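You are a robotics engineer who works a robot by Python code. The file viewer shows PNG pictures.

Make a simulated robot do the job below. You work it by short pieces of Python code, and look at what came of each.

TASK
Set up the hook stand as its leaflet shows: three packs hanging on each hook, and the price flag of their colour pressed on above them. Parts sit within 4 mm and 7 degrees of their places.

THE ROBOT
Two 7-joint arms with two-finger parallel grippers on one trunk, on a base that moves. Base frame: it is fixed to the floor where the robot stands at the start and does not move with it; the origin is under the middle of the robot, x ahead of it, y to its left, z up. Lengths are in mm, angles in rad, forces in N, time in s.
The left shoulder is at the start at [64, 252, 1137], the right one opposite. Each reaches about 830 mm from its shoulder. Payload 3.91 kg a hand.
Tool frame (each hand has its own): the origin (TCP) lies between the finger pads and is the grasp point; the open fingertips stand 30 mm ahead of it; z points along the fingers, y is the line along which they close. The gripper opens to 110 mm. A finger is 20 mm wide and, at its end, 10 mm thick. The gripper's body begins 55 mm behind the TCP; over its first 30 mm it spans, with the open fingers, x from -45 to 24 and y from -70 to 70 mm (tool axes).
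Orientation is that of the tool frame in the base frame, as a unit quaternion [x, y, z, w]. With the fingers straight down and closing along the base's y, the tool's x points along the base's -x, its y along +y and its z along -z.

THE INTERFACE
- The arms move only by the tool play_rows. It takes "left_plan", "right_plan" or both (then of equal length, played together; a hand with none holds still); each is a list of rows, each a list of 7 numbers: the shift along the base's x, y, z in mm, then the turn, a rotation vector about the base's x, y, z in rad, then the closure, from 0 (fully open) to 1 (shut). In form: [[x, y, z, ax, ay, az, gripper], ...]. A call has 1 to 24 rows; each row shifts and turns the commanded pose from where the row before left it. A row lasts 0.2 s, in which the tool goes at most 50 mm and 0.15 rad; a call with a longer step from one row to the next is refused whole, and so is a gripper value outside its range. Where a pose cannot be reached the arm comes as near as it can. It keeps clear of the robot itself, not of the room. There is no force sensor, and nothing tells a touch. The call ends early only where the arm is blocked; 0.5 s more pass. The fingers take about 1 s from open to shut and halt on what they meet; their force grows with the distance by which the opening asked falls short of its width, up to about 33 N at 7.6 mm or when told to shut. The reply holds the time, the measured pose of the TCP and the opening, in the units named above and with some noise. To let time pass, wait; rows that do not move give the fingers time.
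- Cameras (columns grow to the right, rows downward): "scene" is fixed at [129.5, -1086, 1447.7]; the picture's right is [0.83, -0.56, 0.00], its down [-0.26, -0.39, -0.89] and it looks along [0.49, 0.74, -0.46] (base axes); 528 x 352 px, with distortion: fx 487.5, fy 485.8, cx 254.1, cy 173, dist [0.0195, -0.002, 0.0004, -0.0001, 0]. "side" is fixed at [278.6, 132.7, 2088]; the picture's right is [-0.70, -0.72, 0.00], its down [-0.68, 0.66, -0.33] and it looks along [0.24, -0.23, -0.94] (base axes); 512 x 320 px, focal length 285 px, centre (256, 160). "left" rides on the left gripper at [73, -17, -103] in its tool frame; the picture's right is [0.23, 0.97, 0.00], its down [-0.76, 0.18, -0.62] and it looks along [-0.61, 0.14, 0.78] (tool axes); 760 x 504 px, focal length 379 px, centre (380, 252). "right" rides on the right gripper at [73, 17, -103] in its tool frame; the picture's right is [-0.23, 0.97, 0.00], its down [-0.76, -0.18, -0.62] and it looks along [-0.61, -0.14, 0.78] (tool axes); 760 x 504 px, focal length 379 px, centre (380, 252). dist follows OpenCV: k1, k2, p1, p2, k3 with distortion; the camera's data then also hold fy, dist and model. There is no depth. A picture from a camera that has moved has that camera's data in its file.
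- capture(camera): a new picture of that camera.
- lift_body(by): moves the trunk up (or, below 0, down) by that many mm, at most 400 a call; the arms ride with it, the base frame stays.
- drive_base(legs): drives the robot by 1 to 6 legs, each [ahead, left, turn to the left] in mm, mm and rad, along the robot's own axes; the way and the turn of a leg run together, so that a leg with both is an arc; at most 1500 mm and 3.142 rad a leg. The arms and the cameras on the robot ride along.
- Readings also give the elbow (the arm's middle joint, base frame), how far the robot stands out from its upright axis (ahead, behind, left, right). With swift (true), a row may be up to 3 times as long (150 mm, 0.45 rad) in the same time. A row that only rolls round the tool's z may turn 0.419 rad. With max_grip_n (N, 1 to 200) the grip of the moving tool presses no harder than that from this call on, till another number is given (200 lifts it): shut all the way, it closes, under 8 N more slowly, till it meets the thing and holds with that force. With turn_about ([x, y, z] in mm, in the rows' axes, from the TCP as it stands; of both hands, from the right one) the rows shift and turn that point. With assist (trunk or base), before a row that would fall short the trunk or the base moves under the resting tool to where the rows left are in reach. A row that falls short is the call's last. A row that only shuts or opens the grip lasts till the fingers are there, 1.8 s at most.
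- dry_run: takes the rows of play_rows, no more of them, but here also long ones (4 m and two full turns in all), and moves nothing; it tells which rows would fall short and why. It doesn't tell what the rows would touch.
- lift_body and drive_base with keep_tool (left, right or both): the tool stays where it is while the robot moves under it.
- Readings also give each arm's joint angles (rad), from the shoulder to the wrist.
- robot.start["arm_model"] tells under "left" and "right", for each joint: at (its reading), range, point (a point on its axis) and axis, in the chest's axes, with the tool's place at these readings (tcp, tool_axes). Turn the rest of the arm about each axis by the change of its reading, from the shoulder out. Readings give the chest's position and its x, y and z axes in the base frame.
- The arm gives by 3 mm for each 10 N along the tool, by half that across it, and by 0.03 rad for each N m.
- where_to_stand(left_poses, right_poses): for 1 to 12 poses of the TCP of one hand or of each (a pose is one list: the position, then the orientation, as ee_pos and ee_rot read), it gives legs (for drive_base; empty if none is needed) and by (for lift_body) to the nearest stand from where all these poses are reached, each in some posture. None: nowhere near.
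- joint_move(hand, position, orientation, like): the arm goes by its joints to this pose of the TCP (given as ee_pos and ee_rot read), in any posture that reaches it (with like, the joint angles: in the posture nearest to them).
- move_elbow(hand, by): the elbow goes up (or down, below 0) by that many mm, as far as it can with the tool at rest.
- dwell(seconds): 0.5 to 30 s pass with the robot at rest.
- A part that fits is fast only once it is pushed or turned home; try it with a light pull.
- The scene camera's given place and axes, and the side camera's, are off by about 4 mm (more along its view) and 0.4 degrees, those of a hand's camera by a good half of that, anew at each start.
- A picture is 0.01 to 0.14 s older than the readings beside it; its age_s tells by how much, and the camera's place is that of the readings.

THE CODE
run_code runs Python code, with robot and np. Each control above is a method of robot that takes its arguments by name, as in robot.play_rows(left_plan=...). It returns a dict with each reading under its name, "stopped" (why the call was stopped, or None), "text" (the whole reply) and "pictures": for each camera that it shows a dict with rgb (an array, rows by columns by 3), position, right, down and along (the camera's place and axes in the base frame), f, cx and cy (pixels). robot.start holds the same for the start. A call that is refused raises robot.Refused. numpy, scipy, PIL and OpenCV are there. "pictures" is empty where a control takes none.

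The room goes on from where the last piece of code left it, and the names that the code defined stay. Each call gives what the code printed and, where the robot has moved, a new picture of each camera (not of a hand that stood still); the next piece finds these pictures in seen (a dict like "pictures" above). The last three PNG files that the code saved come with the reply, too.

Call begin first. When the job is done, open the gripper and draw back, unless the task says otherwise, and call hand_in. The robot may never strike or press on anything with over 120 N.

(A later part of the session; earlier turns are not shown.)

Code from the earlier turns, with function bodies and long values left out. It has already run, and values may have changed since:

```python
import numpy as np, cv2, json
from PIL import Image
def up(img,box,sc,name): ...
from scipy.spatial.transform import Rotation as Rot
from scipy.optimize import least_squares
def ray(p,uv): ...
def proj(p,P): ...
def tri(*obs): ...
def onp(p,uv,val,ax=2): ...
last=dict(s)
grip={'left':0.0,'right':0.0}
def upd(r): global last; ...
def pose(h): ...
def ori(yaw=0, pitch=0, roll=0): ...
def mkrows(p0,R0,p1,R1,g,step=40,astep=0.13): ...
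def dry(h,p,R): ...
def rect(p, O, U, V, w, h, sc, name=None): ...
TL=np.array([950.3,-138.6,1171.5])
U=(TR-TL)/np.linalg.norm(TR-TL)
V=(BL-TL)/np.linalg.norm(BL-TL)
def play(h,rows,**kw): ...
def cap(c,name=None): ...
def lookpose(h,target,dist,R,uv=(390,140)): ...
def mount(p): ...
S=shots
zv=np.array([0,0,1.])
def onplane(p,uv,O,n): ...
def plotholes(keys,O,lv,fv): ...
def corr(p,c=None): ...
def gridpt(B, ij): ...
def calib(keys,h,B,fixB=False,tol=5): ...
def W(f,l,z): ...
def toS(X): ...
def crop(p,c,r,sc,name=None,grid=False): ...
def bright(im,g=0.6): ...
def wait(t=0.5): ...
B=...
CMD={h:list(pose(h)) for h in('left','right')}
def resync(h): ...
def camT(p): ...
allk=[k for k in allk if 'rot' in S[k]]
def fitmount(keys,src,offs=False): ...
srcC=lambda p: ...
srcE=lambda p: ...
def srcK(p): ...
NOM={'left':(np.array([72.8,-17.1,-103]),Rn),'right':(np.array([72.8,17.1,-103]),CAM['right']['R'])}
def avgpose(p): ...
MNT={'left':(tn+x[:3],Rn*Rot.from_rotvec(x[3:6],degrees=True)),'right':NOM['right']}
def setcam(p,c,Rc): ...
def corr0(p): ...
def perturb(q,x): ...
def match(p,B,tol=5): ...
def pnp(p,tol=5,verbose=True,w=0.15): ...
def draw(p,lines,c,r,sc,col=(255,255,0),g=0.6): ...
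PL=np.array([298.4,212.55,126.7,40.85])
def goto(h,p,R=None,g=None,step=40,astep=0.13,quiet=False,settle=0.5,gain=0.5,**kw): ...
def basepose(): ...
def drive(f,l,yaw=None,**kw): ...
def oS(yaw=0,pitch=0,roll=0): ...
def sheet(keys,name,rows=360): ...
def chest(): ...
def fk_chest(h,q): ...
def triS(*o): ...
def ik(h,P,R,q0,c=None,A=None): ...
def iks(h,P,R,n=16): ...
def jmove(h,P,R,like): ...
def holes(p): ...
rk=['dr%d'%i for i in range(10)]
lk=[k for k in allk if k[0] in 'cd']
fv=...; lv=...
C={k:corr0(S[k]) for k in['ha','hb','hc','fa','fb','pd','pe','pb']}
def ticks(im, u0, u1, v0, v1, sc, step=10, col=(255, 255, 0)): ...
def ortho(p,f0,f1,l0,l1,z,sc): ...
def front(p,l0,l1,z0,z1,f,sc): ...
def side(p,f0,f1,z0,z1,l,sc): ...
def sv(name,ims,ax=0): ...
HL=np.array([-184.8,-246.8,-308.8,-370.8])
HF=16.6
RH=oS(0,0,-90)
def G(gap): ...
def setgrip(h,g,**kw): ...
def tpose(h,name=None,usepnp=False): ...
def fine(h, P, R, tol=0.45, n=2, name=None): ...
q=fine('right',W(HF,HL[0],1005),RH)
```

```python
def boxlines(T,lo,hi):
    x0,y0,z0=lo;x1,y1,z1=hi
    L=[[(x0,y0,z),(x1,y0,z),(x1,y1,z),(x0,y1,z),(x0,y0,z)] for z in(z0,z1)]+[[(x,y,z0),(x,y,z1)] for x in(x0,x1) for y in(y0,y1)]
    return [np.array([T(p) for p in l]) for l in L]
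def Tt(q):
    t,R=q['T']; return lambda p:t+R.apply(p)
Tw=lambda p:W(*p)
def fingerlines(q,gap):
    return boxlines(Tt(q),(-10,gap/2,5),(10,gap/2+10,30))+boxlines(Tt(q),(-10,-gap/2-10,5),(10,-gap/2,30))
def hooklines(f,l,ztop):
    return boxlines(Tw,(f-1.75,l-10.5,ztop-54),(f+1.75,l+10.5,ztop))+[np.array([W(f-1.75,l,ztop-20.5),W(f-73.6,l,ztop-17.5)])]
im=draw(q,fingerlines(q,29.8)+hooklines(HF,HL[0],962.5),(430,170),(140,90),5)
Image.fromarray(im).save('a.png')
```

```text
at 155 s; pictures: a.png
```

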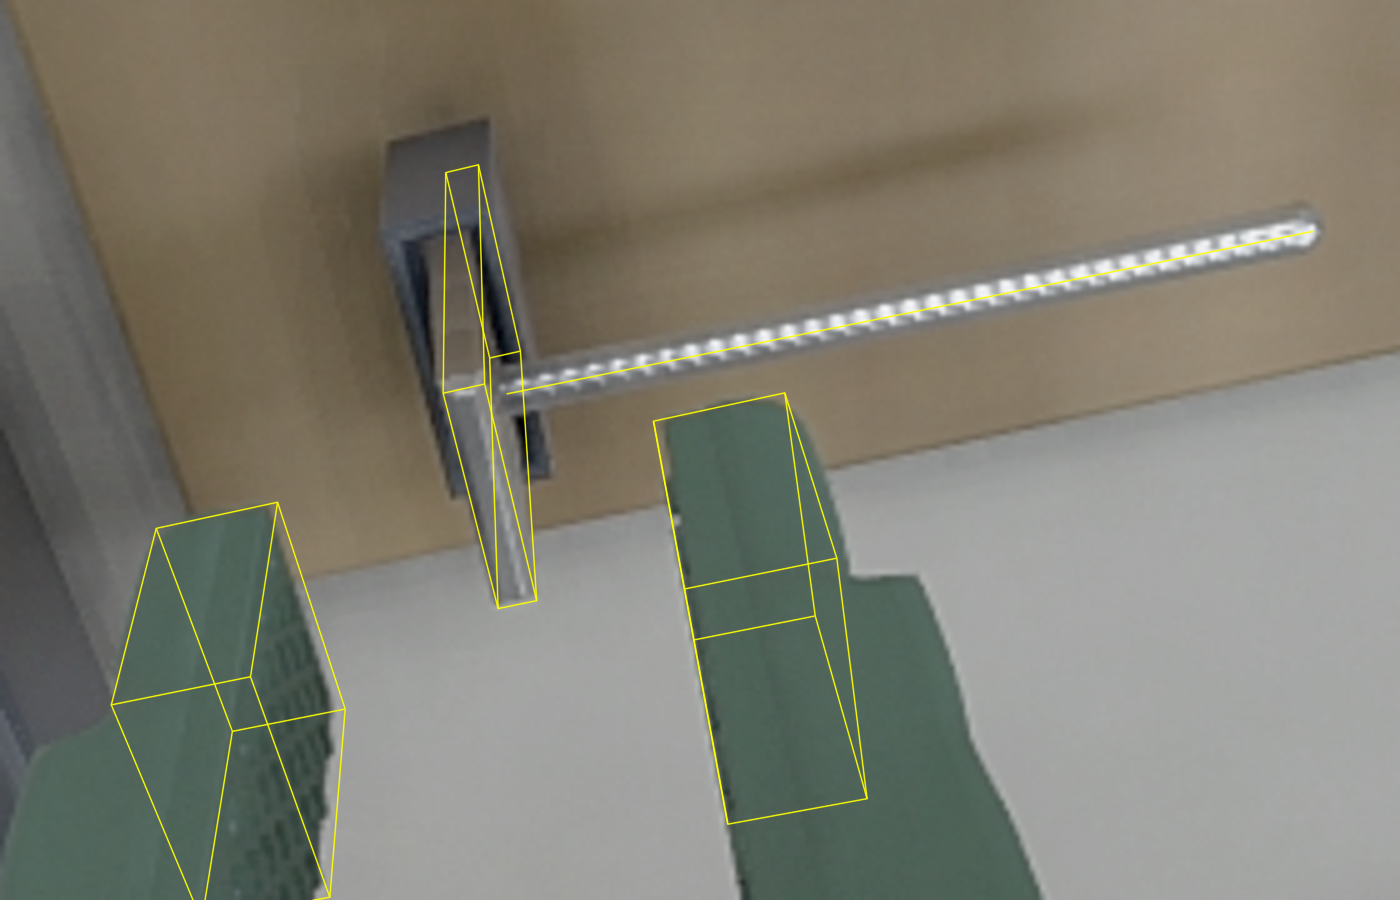

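```python
goto('right',W(HF,HL[0],977.5),RH,g=G(16),step=10)
q=fine('right',W(HF,HL[0],977.5),RH)
setgrip('right',1.0)
q=tpose('right','g1'); print(toS(q['T'][0]))
t,R=q['T']; GR=dict(dz=toS(t)[2]-962.5,dl=toS(t)[1]-HL[0]); print(GR)
goto('right',CMD['right'][0]+[0,0,40],step=8,gain=0)
q2=tpose('right','g2'); s_=toS(q2['T'][0])
sv('a.png',[draw(q,hooklines(HF,HL[0],962.5),(440,150),(150,70),4),draw(q2,hooklines(s_[0],s_[1]-GR['dl'],s_[2]-GR['dz']),(440,150),(150,70),4)])
```

```text
right at S [  15.04 -185.41  977.6 ] err [-1.56 -0.61  0.1 ] ang [-0.16 -0.02  0.02] gap 15.8
fine right [  17.07 -184.42  977.96] ang [-0.15  0.02  0.02] iters 2
right gap 2.7 
[  17.4  -185.09  977.36]
{'dz': np.float64(14.862272588549445), 'dl': np.float64(-0.28889721723791695)}
right at S [  17.14 -185.19 1018.3 ] err [ 0.31 -0.58  0.57] ang [0.13 0.24 0.01] gap 2.7
at 162 s; pictures: scene, right, side, a.png
```

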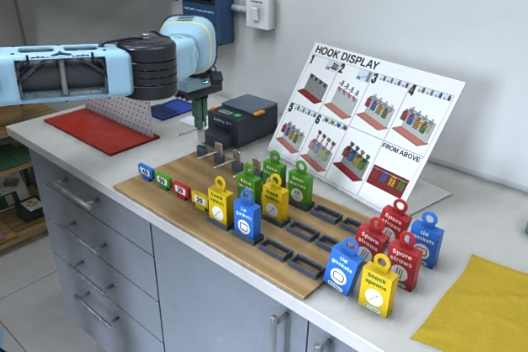

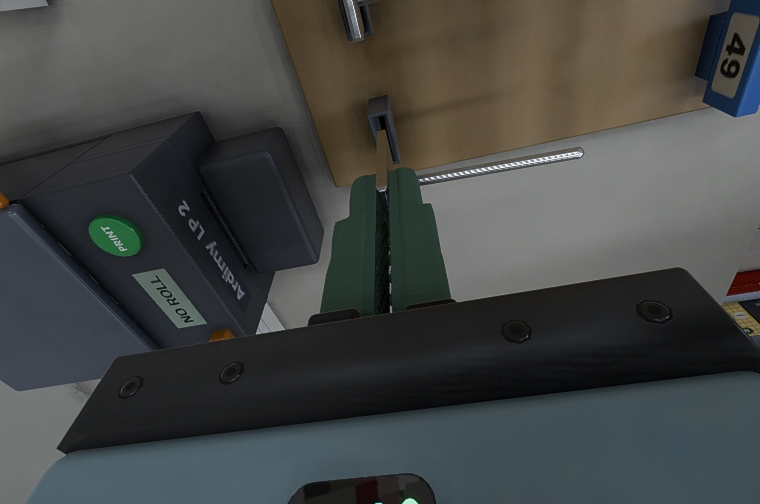

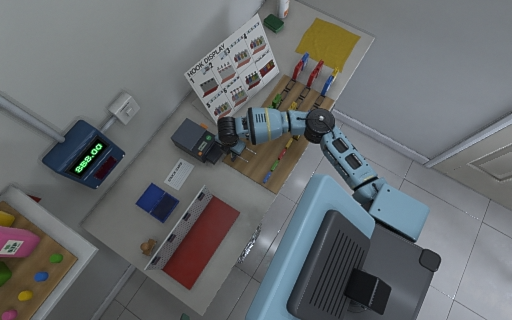

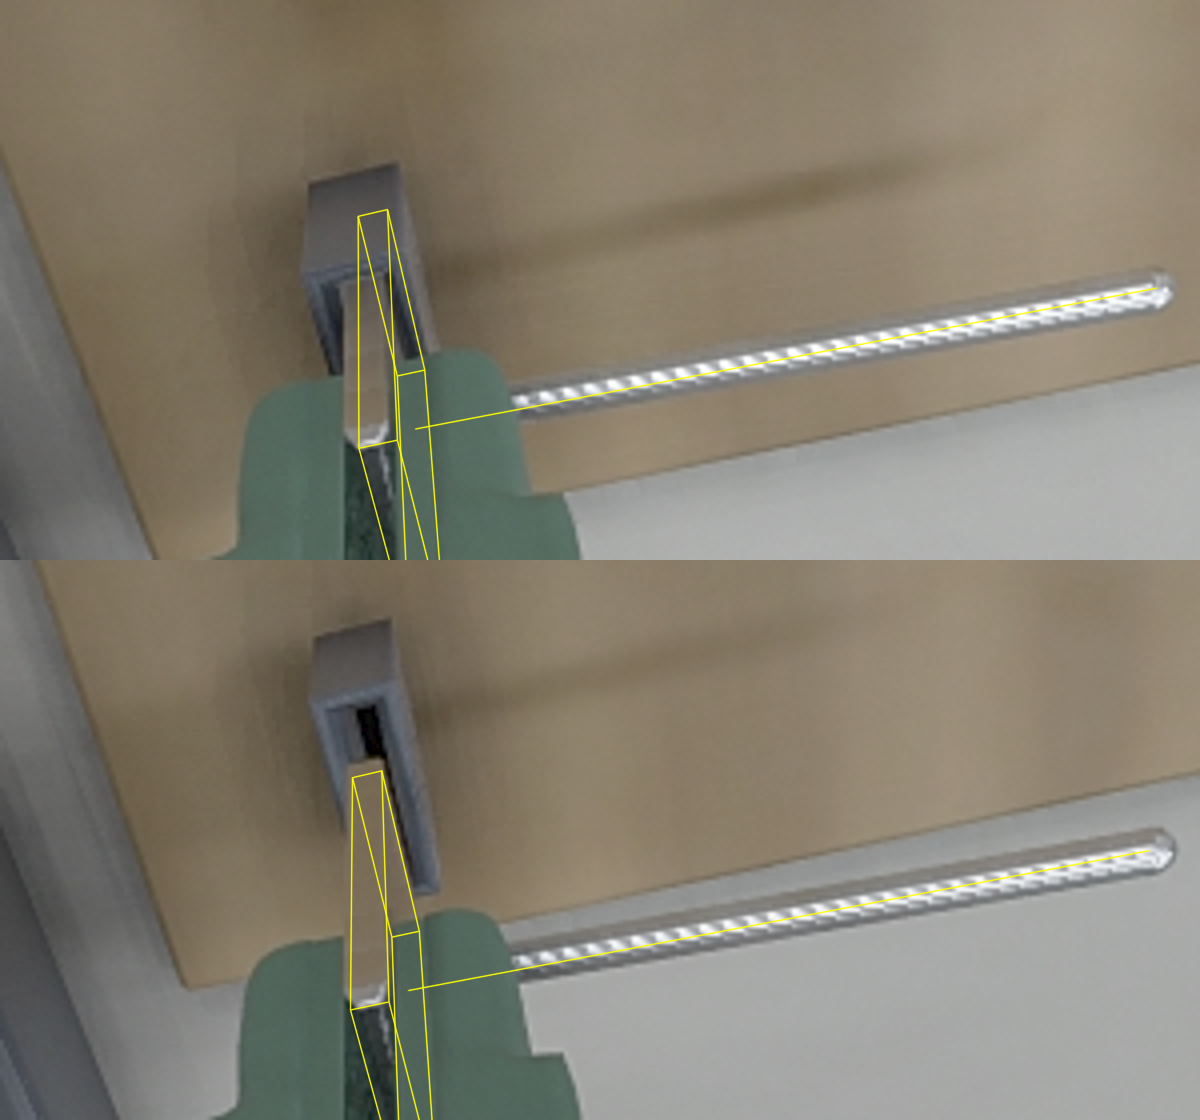

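```python
goto('right',W(HF,HL[0],1100),RH,quiet=True,settle=0)
goto('right',W(-30,-150,1210),RH)
drive(-560,170)
PFo=-5.2
goto('right',W(PFo,PL[3],1205),RH)
goto('right',W(PFo,PL[3],1172),RH)
Ro=oS(-25,45); Po=lookpose('left',W(-5,PL[3],1105),250,Ro,uv=(370,150)); print(toS(Po)); print(dry('left',Po,Ro))
```

```text
right at S [ -30.46 -152.25 1209.5 ] err [-0.46 -2.25 -0.5 ] ang [0.05 0.25 0.02] gap 2.7
base [-568.21  174.03   13.35] out [589.0, 280.0, 618.0, 471.0]
right at S [  -3.87   40.61 1205.2 ] err [ 1.33 -0.24  0.2 ] ang [0.05 0.25 0.02] gap 2.7
right at S [  -4.88   40.23 1171.1 ] err [ 0.32 -0.62 -0.9 ] ang [-0.14 -0.18 -0.07] gap 2.7
[-102.96   86.21 1174.85]
every row is in reach
at 170 s; pictures: scene, right, left, side
```

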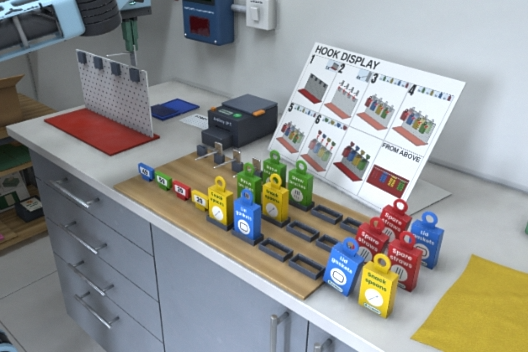

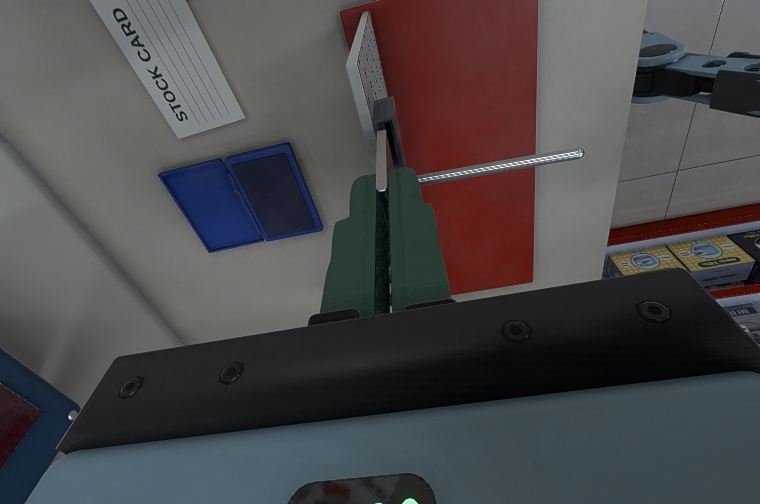

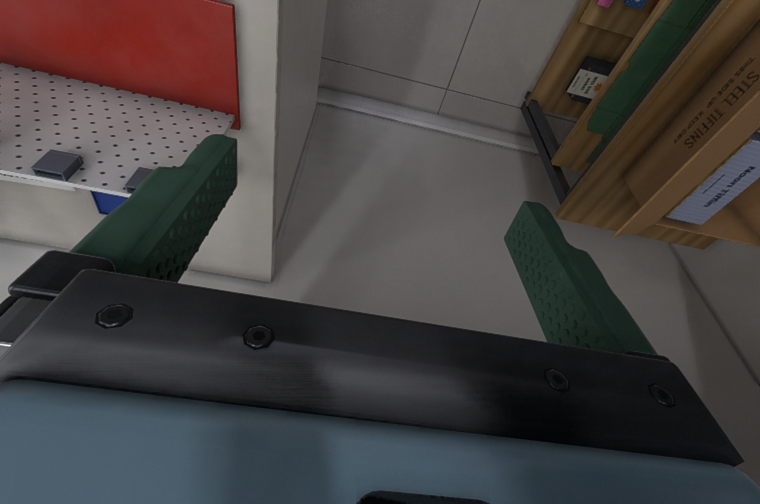

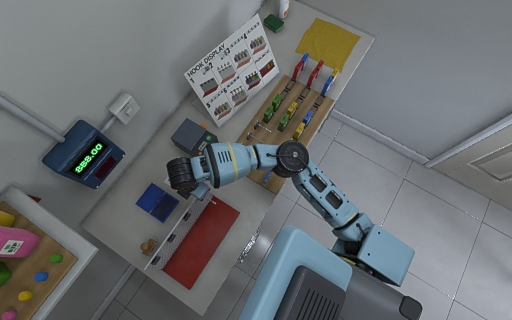

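```python
Ro=oS(-35,42); Po=lookpose('left',W(-5,PL[3],1100),330,Ro,uv=(350,170)); print(toS(Po)); 
for sy in(-65,65): print(toS(Po+Ro.apply([0,sy,30])))
t=dry('left',Po,Ro); print(t)
if 'every' in t:
    goto('left',Po,Ro)
    ql=tpose('left','o1',True); qr=tpose('right','o1r'); s_=toS(qr['T'][0]); print(s_)
    def pocketlines(l): return boxlines(Tw,(-10.3,l-14.2,1060.6),(0,l+14.2,1092.3))
    L=hooklines(s_[0],s_[1]-GR['dl'],s_[2]-GR['dz'])+pocketlines(PL[3])
    c=proj(ql,W(-5,PL[3],1105))
    sv('a.png',[draw(ql,L,c,(50,60),7),draw(qr,L,(385,140),(50,60),7)],1)
    sv('b.png',[front(ql,15,65,1055,1165,-7.2,9)])
```

```text
[-152.06  153.2  1190.85]
[-172.89   88.44 1168.56]
[ -98.33  194.93 1168.56]
every row is in reach
left at S [-153.04  150.27 1190.1 ] err [-0.98 -2.93 -0.75] ang [0.01 0.15 0.21] gap 110.0
pnp n 98 dpos [ 0.66  0.97 -0.36] drot [ 0.08 -0.04  0.05] rms 0.11
[  -4.57   40.4  1170.2 ]
at 173 s; pictures: scene, left, side, a.png, b.png
```

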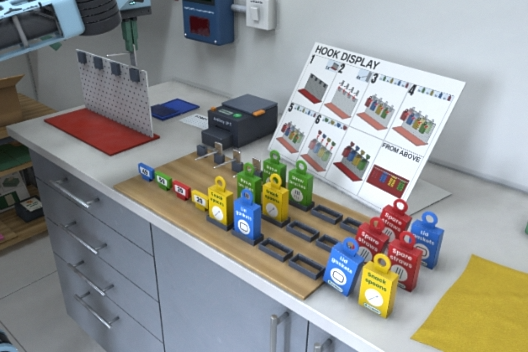

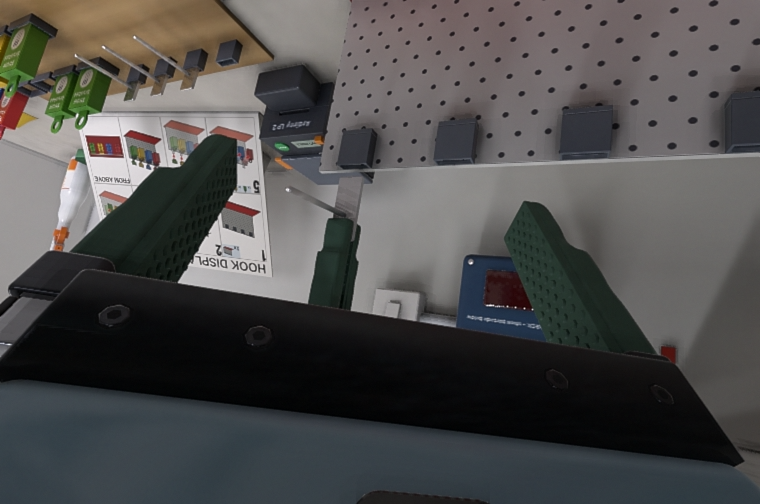

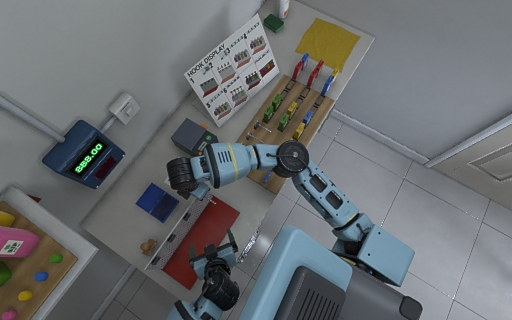

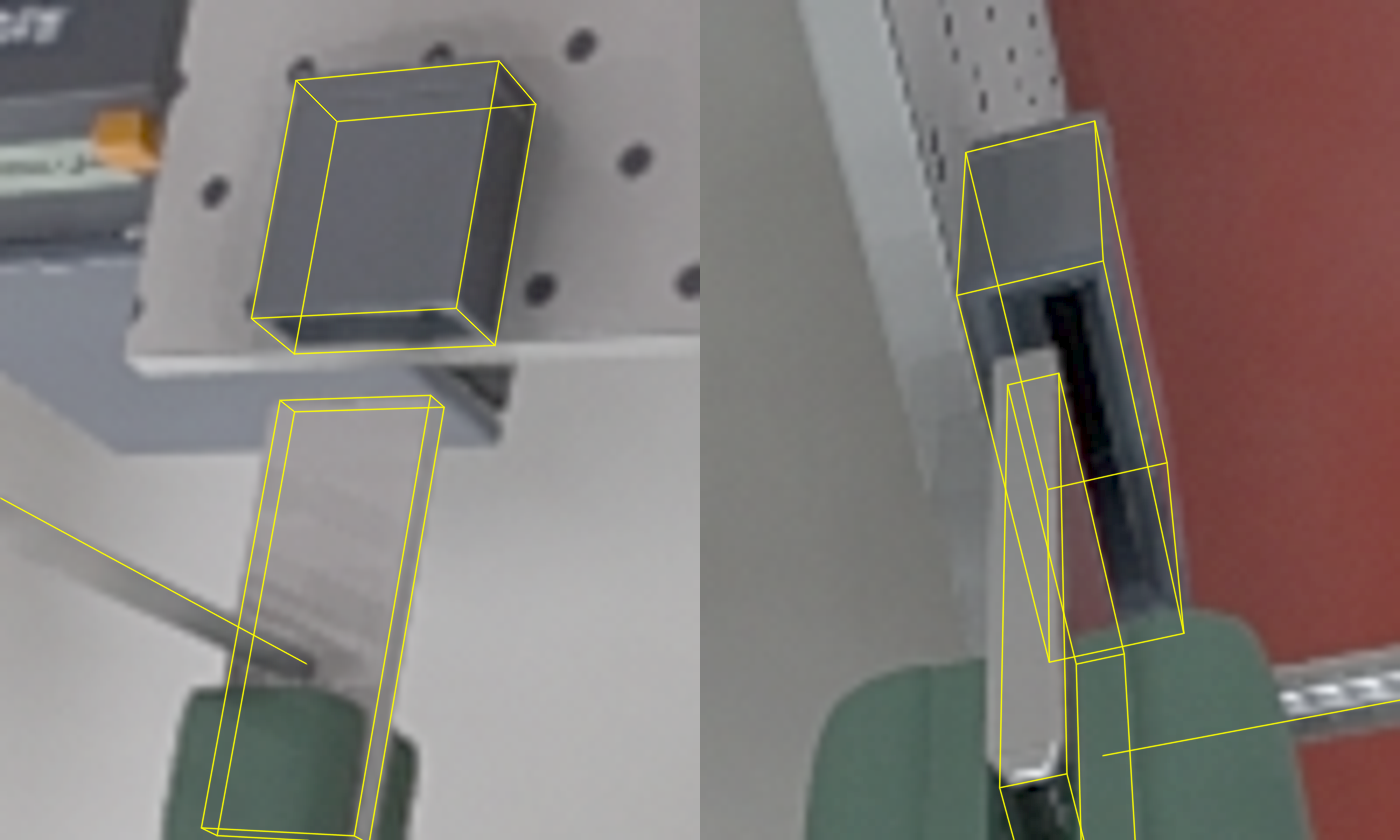

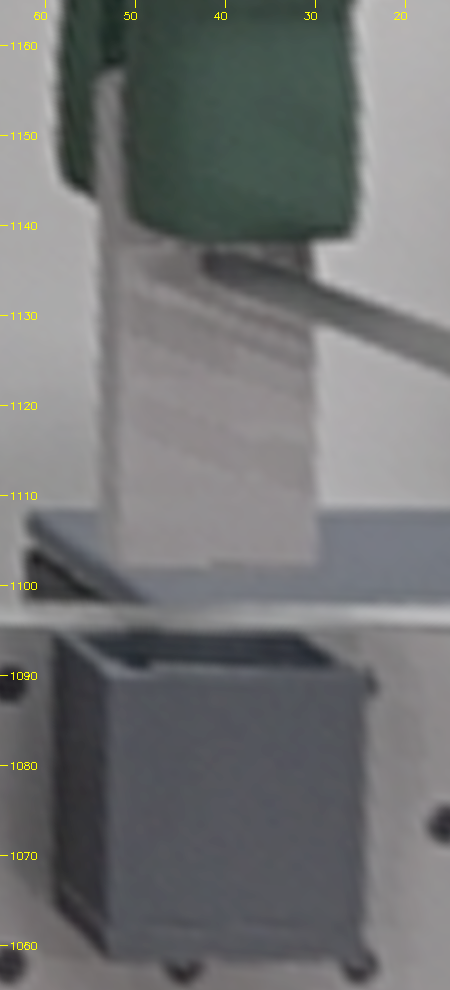

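```python
def rel(h,df=0,dl=0,dz=0,step=8,rv=None,settle=0.5,g=None,**kw):
    d=df*fv+dl*lv+dz*zv
    if g is not None: grip[h]=g
    p0,R0=CMD[h]; R1=R0 if rv is None else Rot.from_rotvec(rv)*R0
    r=play(h,mkrows(p0,R0,p0+d,R1,grip[h],step),**kw)
    if settle: wait(settle)
    CMD[h]=[p0+d,R1]
    print(h,'cmd',toS(CMD[h][0]),'read',toS(last[h+'_ee_pos']),'gap',last[h+'_finger_gap'])
    return r
def hooklines(f,l,ztop):
    return boxlines(Tw,(f-2,l-11,ztop-54),(f+2,l+11,ztop))+[np.array([W(f-2,l,ztop-20),W(f-73.6,l,ztop-15)])]
def pocketlines(l): return boxlines(Tw,(-10.6,l-14.2,1060.6),(0,l+14.2,1092.3))
def lookhook(i,name='a.png'):
    ql=tpose('left',None,True); qr=tpose('right'); s_=toS(qr['T'][0]); print('tcp',s_)
    c=proj(ql,W(-5,PL[i],1100))
    A=front(ql,PL[i]-25,PL[i]+25,1055,1135,-7.3,10)
    for x in(140,360): cv2.line(A,(x,0),(x,800),(255,255,0),1)
    sv(name,[A,draw(qr,pocketlines(PL[i]),(385,140),(40,50),8)],1)
    return ql,qr
rel('right',-1.4,1.3,-6.5)
ql,qr=lookhook(3)
```

```text
right cmd [  -6.44   41.84 1165.05] read [  -6.07   41.74 1164.4 ] gap 2.7
pnp n 96 dpos [ 0.63  0.81 -0.33] drot [0.07 0.02 0.03] rms 0.04
tcp [  -5.46   41.84 1164.62]
at 175 s; pictures: scene, right, side, a.png
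```

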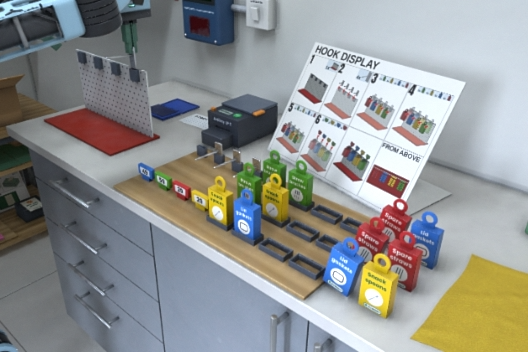

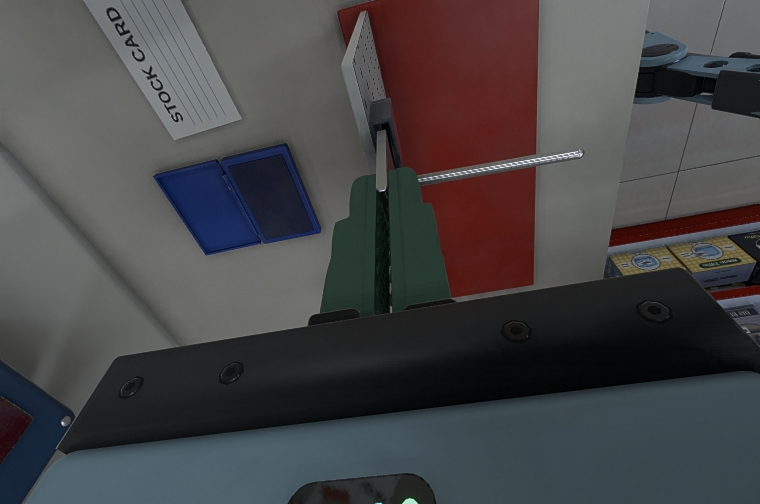

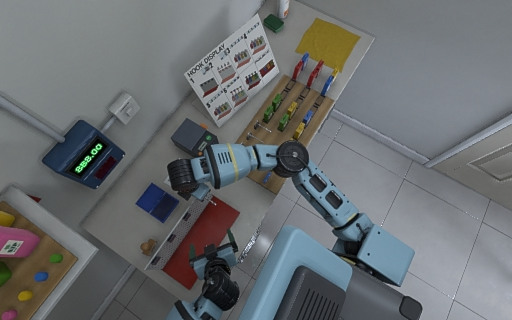

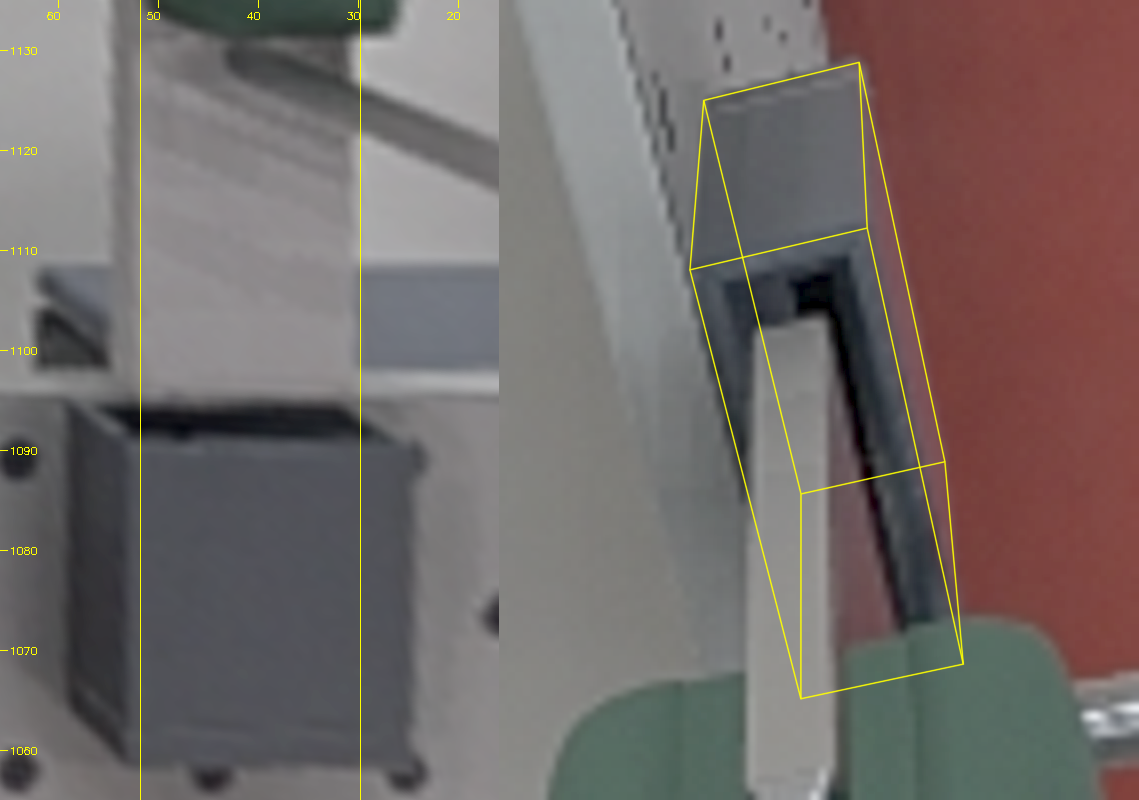

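```python
rel('right',0,-0.4,-6,step=3)
rel('right',0,0,-6,step=3)
rel('right',0,0,-8,step=4)
rel('right',0,0,-6,step=3)
ql,qr=lookhook(3)
```

```text
right cmd [  -6.44   41.44 1159.05] read [  -6.34   40.57 1159.8 ] gap 2.7
right cmd [  -6.44   41.44 1153.05] read [  -6.52   41.13 1151.7 ] gap 2.7
right cmd [  -6.44   41.44 1145.05] read [  -6.21   41.57 1146.  ] gap 2.7
right cmd [  -6.44   41.44 1139.05] read [  -7.67   41.92 1138.4 ] gap 2.7
pnp n 98 dpos [ 0.94  0.36 -0.71] drot [ 0.14 -0.04  0.  ] rms 0.10
tcp [  -6.72   41.25 1139.22]
at 180 s; pictures: scene, right, side, a.png
```

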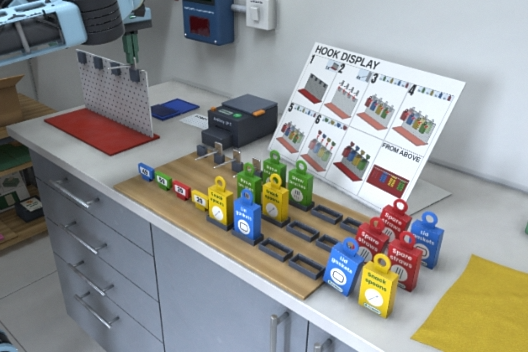

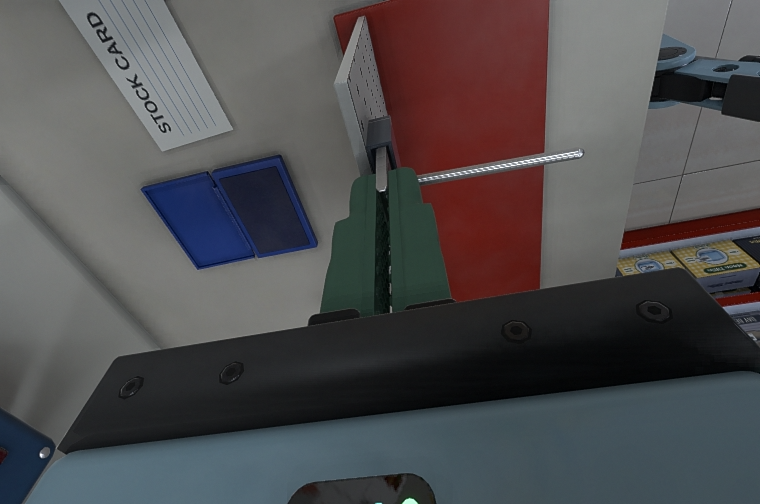

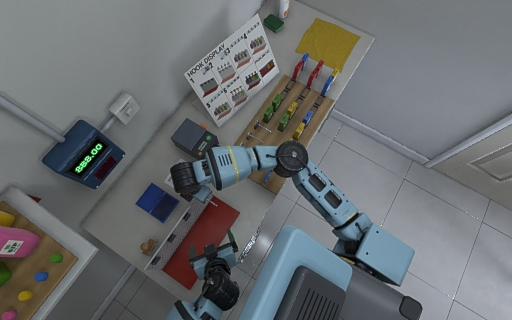

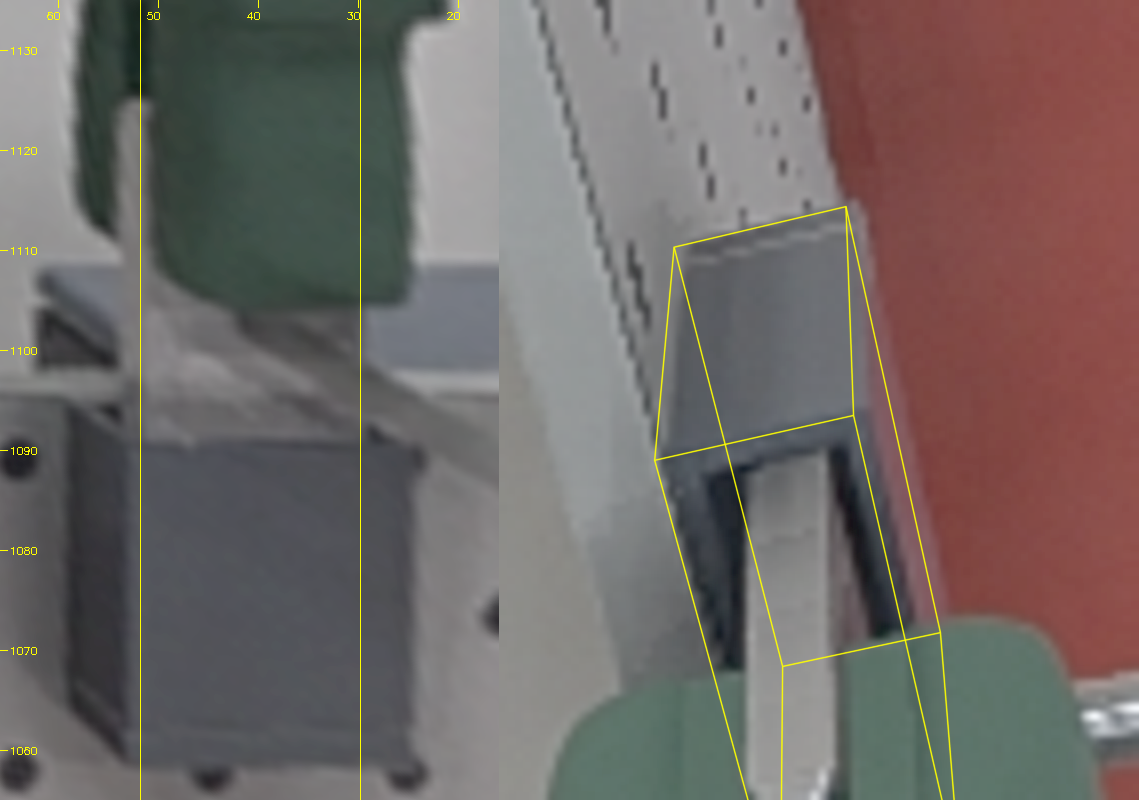

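```python
for i in range(4):
    rel('right',0,0,-3,step=3)
ql,qr=lookhook(3)
```

```text
right cmd [  -6.44   41.44 1136.05] read [  -6.65   41.88 1138.  ] gap 2.7
right cmd [  -6.44   41.44 1133.05] read [  -8.35   42.08 1135.3 ] gap 2.7
right cmd [  -6.44   41.44 1130.05] read [  -8.35   42.08 1135.3 ] gap 2.7
right cmd [  -6.44   41.44 1127.05] read [  -8.4    41.88 1135.2 ] gap 2.7
pnp n 99 dpos [ 0.33  0.31 -0.07] drot [ 0.04 -0.02 -0.02] rms 0.14
tcp [  -6.73   41.69 1135.01]
at 183 s; pictures: scene, right, side, a.png
```

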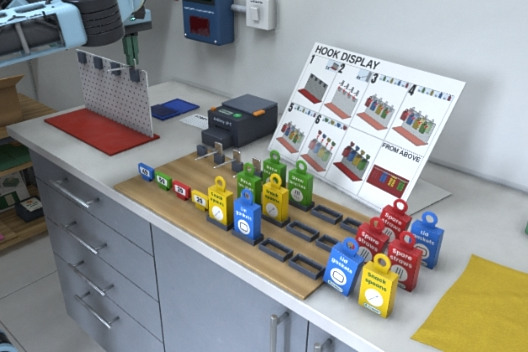

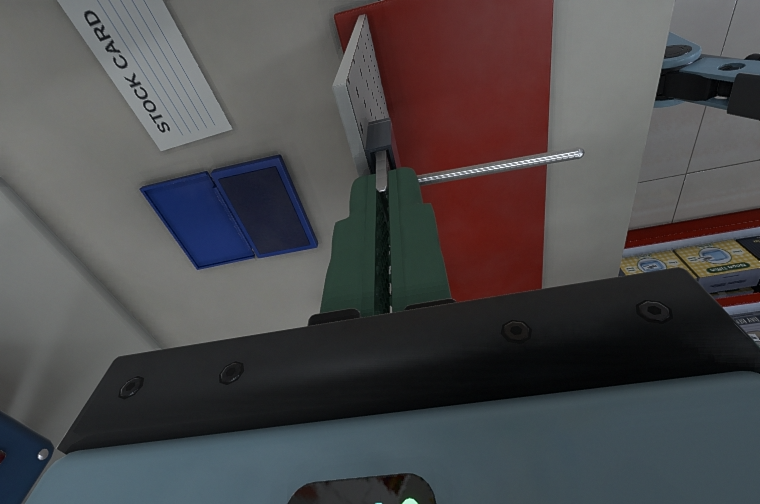

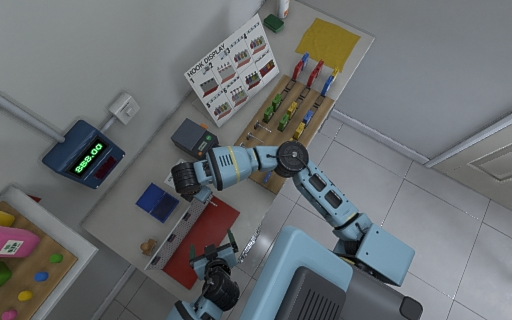

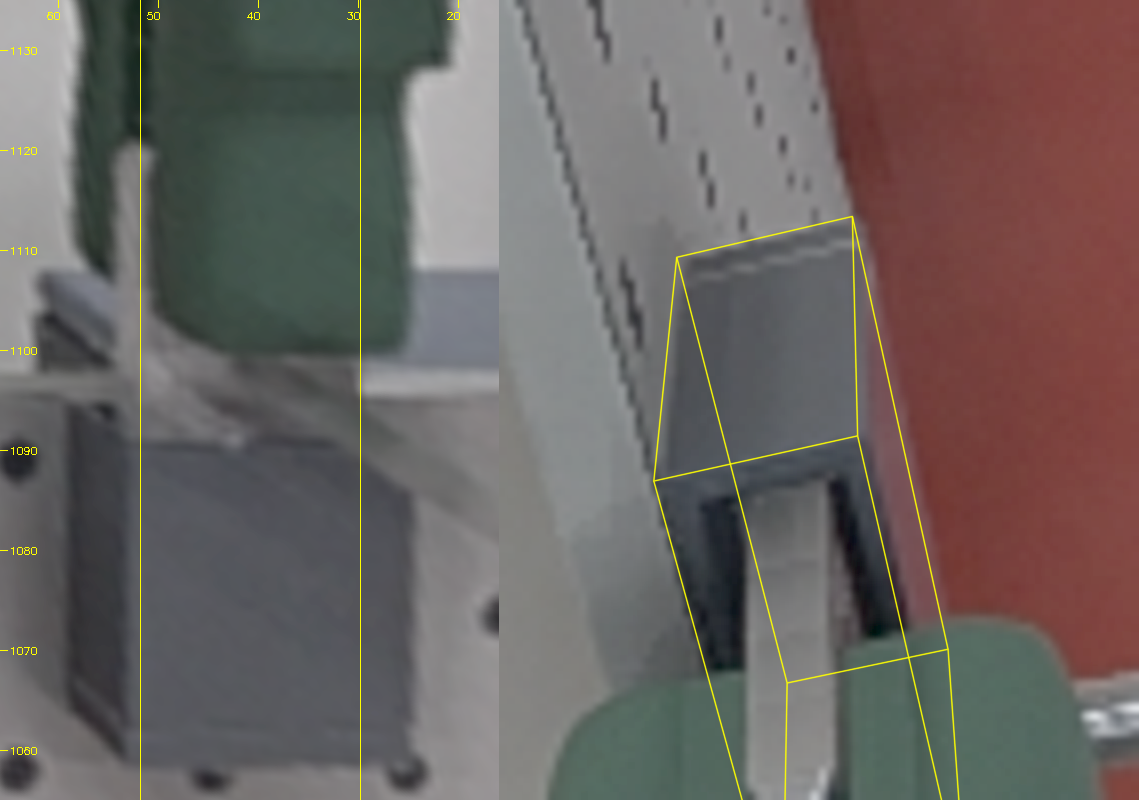

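```python
ims=[]
def snap(i):
    ql=pnp(cap('left'),verbose=False); return front(ql,PL[i]-25,PL[i]+25,1075,1135,-7.3,7)
ims.append(snap(3))
rel('right',0,0,8,step=4); ims.append(snap(3))
rel('right',0,0,2.5,step=4); ims.append(snap(3))
rel('right',0,0,-2.5,step=4); ims.append(snap(3))
sv('a.png',ims,1)
```

```text
right cmd [  -6.44   41.44 1135.05] read [  -7.65   40.27 1135.2 ] gap 2.7
right cmd [  -6.44   41.44 1137.55] read [  -6.84   41.93 1137.4 ] gap 2.7
right cmd [  -6.44   41.44 1135.05] read [  -7.04   40.23 1134.3 ] gap 2.7
at 186 s; pictures: scene, side, a.png
```

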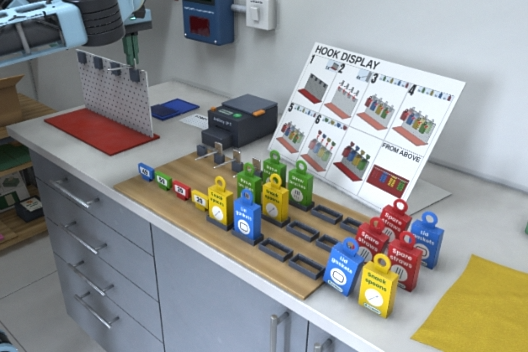

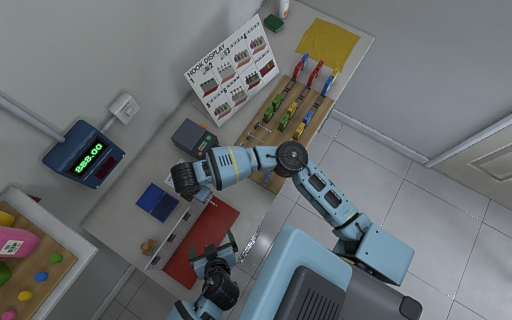

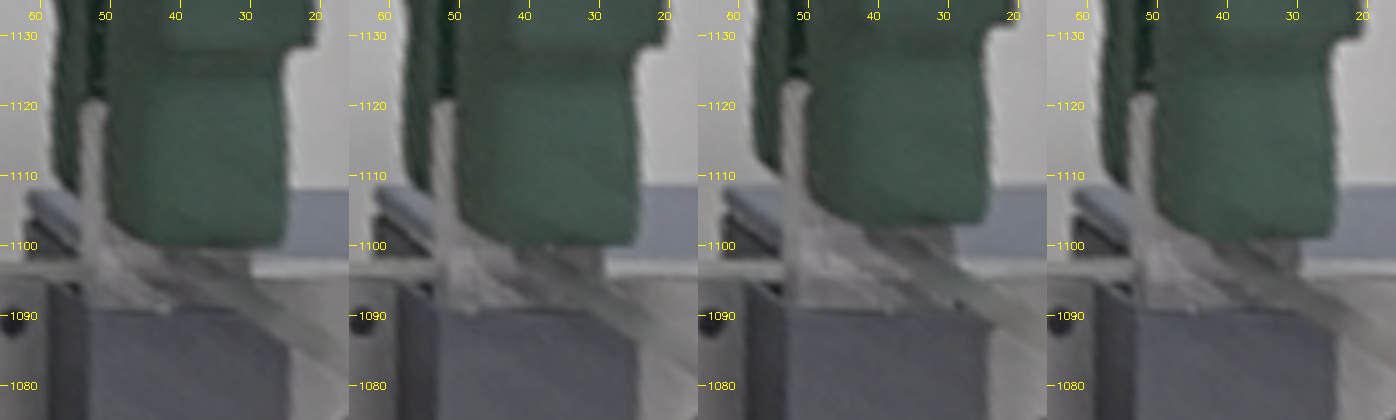

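```python
rel('right',0,0,-3,step=3)
setgrip('right',G(16))
rel('right',0,0,40,step=10)
ql=pnp(cap('left','o2'))
A=front(ql,PL[3]-25,PL[3]+25,1055,1130,-7.3,10)
Bm=front(pnp(S['dr1']),PL[2]-25,PL[2]+25,1055,1130,-10.6,10)
Cm=front(pnp(S['dr0']),PL[2]-25,PL[2]+25,1055,1130,-10.6,10)
sv('a.png',[A,Bm,Cm],1)
p=corr0(S['l4'])
rect(p,TL+220*U+55*V,U,V,85,55,16,'b.png');
```

```text
right cmd [  -6.44   41.44 1132.05] read [  -6.6    39.92 1134.1 ] gap 2.7
right gap 15.9 
right cmd [  -6.44   41.44 1172.05] read [  -8.58   41.1  1171.9 ] gap 15.9
pnp n 98 dpos [-0.48  0.19  0.31] drot [ 0.09 -0.01  0.02] rms 0.14
pnp n 137 dpos [0.51 0.17 0.18] drot [-0.01 -0.04  0.06] rms 0.11
pnp n 138 dpos [-0.14  0.83 -0.45] drot [ 0.1  -0.04 -0.1 ] rms 0.04
at 190 s; pictures: scene, right, side, a.png, b.png
```

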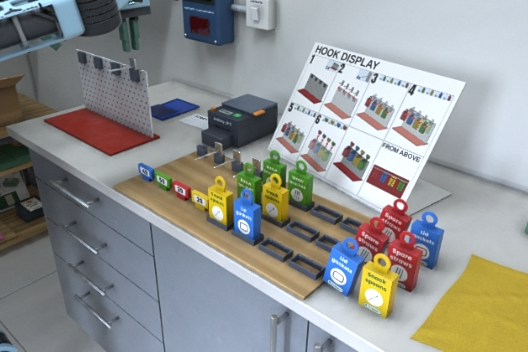

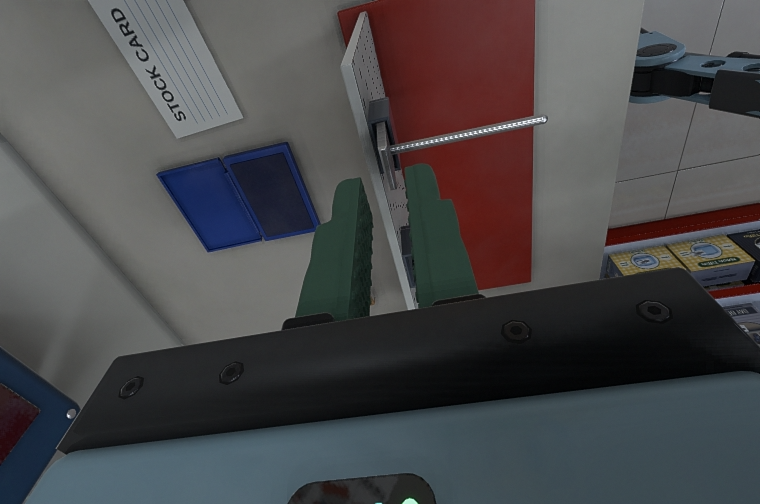

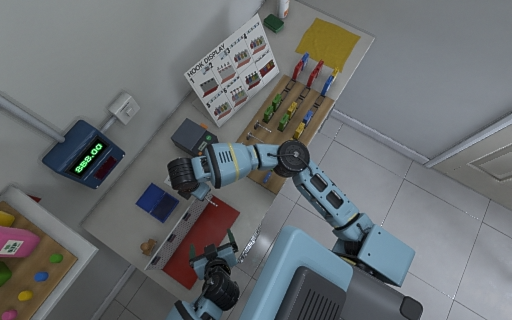

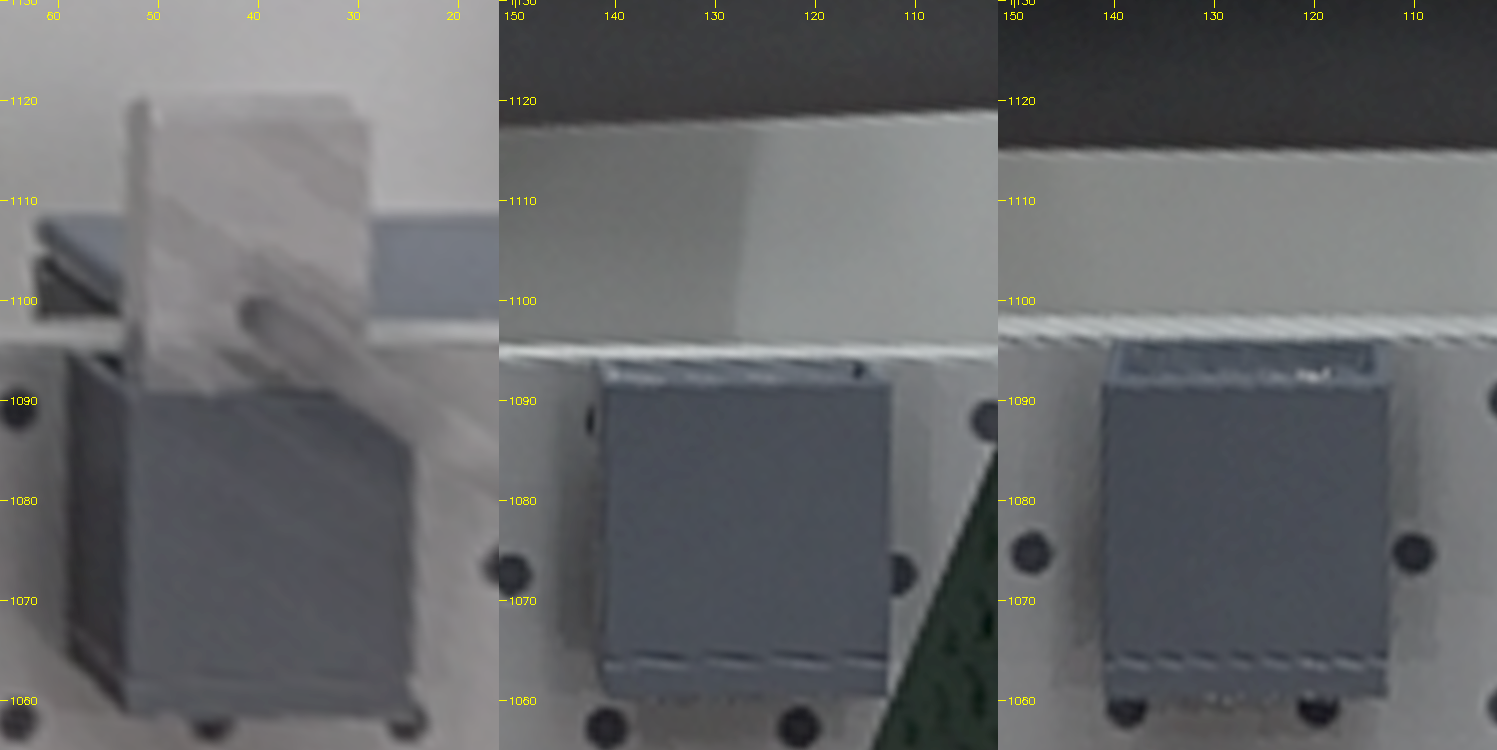

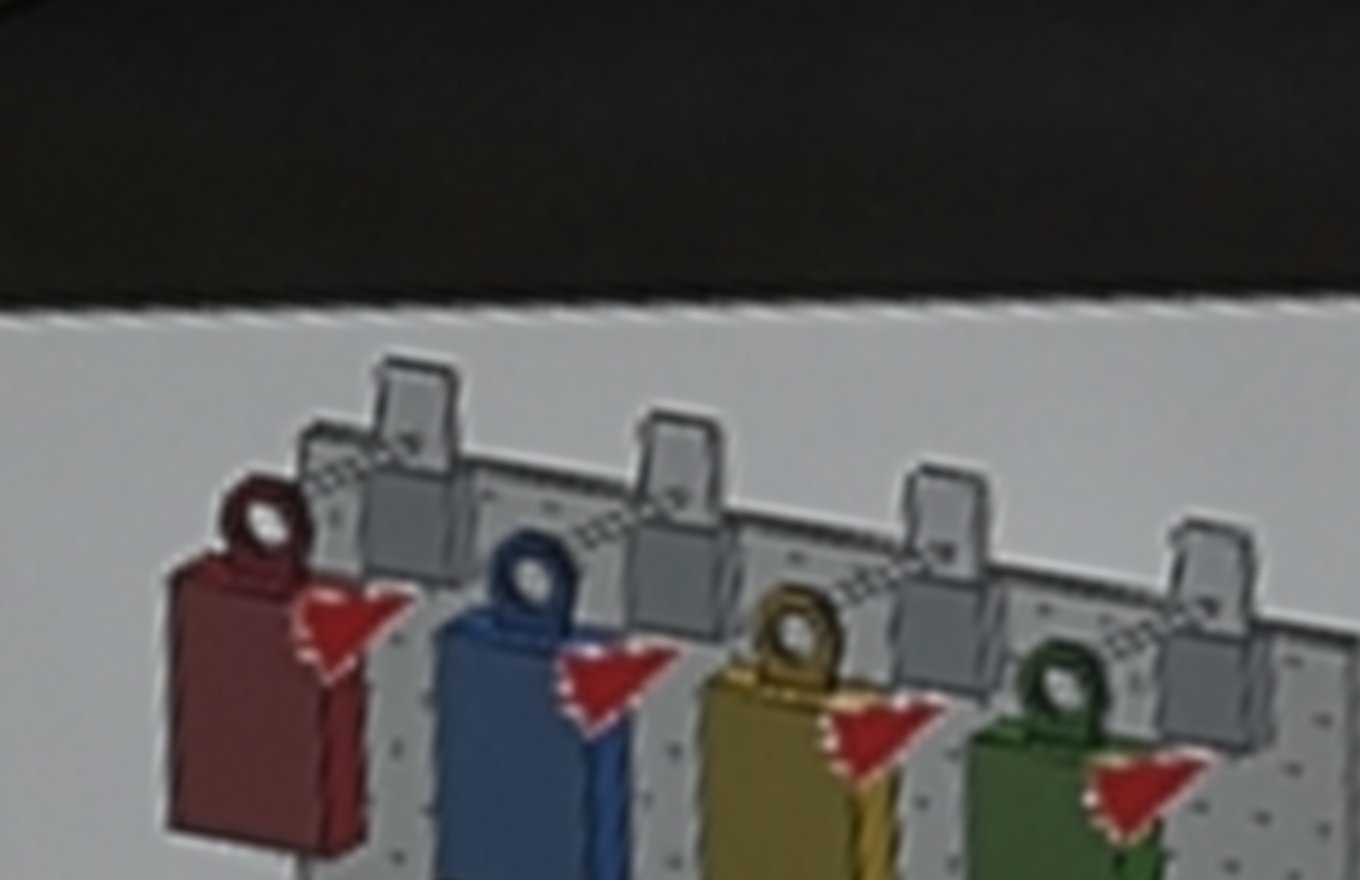

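```python
def safe_up(h,z=1215):
    s_=toS(CMD[h][0])
    if s_[2]<z-1: goto(h,W(s_[0],s_[1],z),CMD[h][1],quiet=True,settle=0)
def ck(r):
    if r.get('bad'): raise RuntimeError('move fell short')
def fetchhook(k):
    safe_up('right')
    drive(-562,HL[k]+200)
    ck(goto('right',W(HF,HL[k],1215),RH,g=G(20),quiet=True,settle=0))
    ck(goto('right',W(HF,HL[k],1005),RH,quiet=True))
    q=fine('right',W(HF,HL[k],1005),RH,n=1)
    im0=draw(q,hooklines(HF,HL[k],962.5),(440,150),(150,60),4)
    ck(goto('right',W(HF,HL[k],977.5),RH,step=10,quiet=True))
    q=fine('right',W(HF,HL[k],977.5),RH)
    setgrip('right',1.0)
    if not 1.5<last['right_finger_gap']<4.5: raise RuntimeError('gap')
    rel('right',0,0,40,step=8)
    q2=tpose('right'); t,R=q2['T']; s_=toS(t)
    im1=draw(q2,hooklines(s_[0],s_[1],s_[2]-15),(440,150),(150,60),4)
    sv('b.png',[im0,im1])
    safe_up('right')
def tohookpocket(i):
    bl=basepose()[1]
    ck(goto('right',W(-5.8,bl-130,1215),RH,quiet=True))
    drive(-565,min(PL[i]+130,400))
    ck(goto('right',W(-5.8,PL[i]+0.3,1200),RH,quiet=True))
    Ro=oS(-35,42); Po=lookpose('left',W(-5,PL[i],1100),330,Ro,uv=(350,170))
    goto('left',Po,Ro,quiet=True)
    ck(goto('right',W(-5.8,PL[i]+0.3,1165),RH,step=15,quiet=True))
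    fine('right',W(-5.8,PL[i]+0.3,1165),RH)
    return lookhook(i)
fetchhook(1); ql,qr=tohookpocket(2)
```

```text
base [-557.75  -48.14   13.24] out [612.0, 280.0, 422.0, 402.0]
fine right [  15.39 -246.37 1004.25] ang [0.29 0.17 0.1 ] iters 1
fine right [  15.   -246.52  978.01] ang [-0.06 -0.25  0.07] iters 2
right gap 3.0 
right cmd [  15.8  -246.66 1017.76] read [  14.6  -248.09 1019.1 ] gap 3.0
base [-567.13  254.24   13.52] out [608.0, 280.0, 422.0, 404.0]
fine right [  -6.17  126.53 1164.34] ang [ 0.04 -0.27  0.01] iters 2
pnp n 122 dpos [ 0.23  0.58 -0.4 ] drot [0.06 0.09 0.01] rms 0.15
tcp [  -6.17  126.53 1164.34]
at 218 s; pictures: scene, right, left, side, b.png, a.png
```

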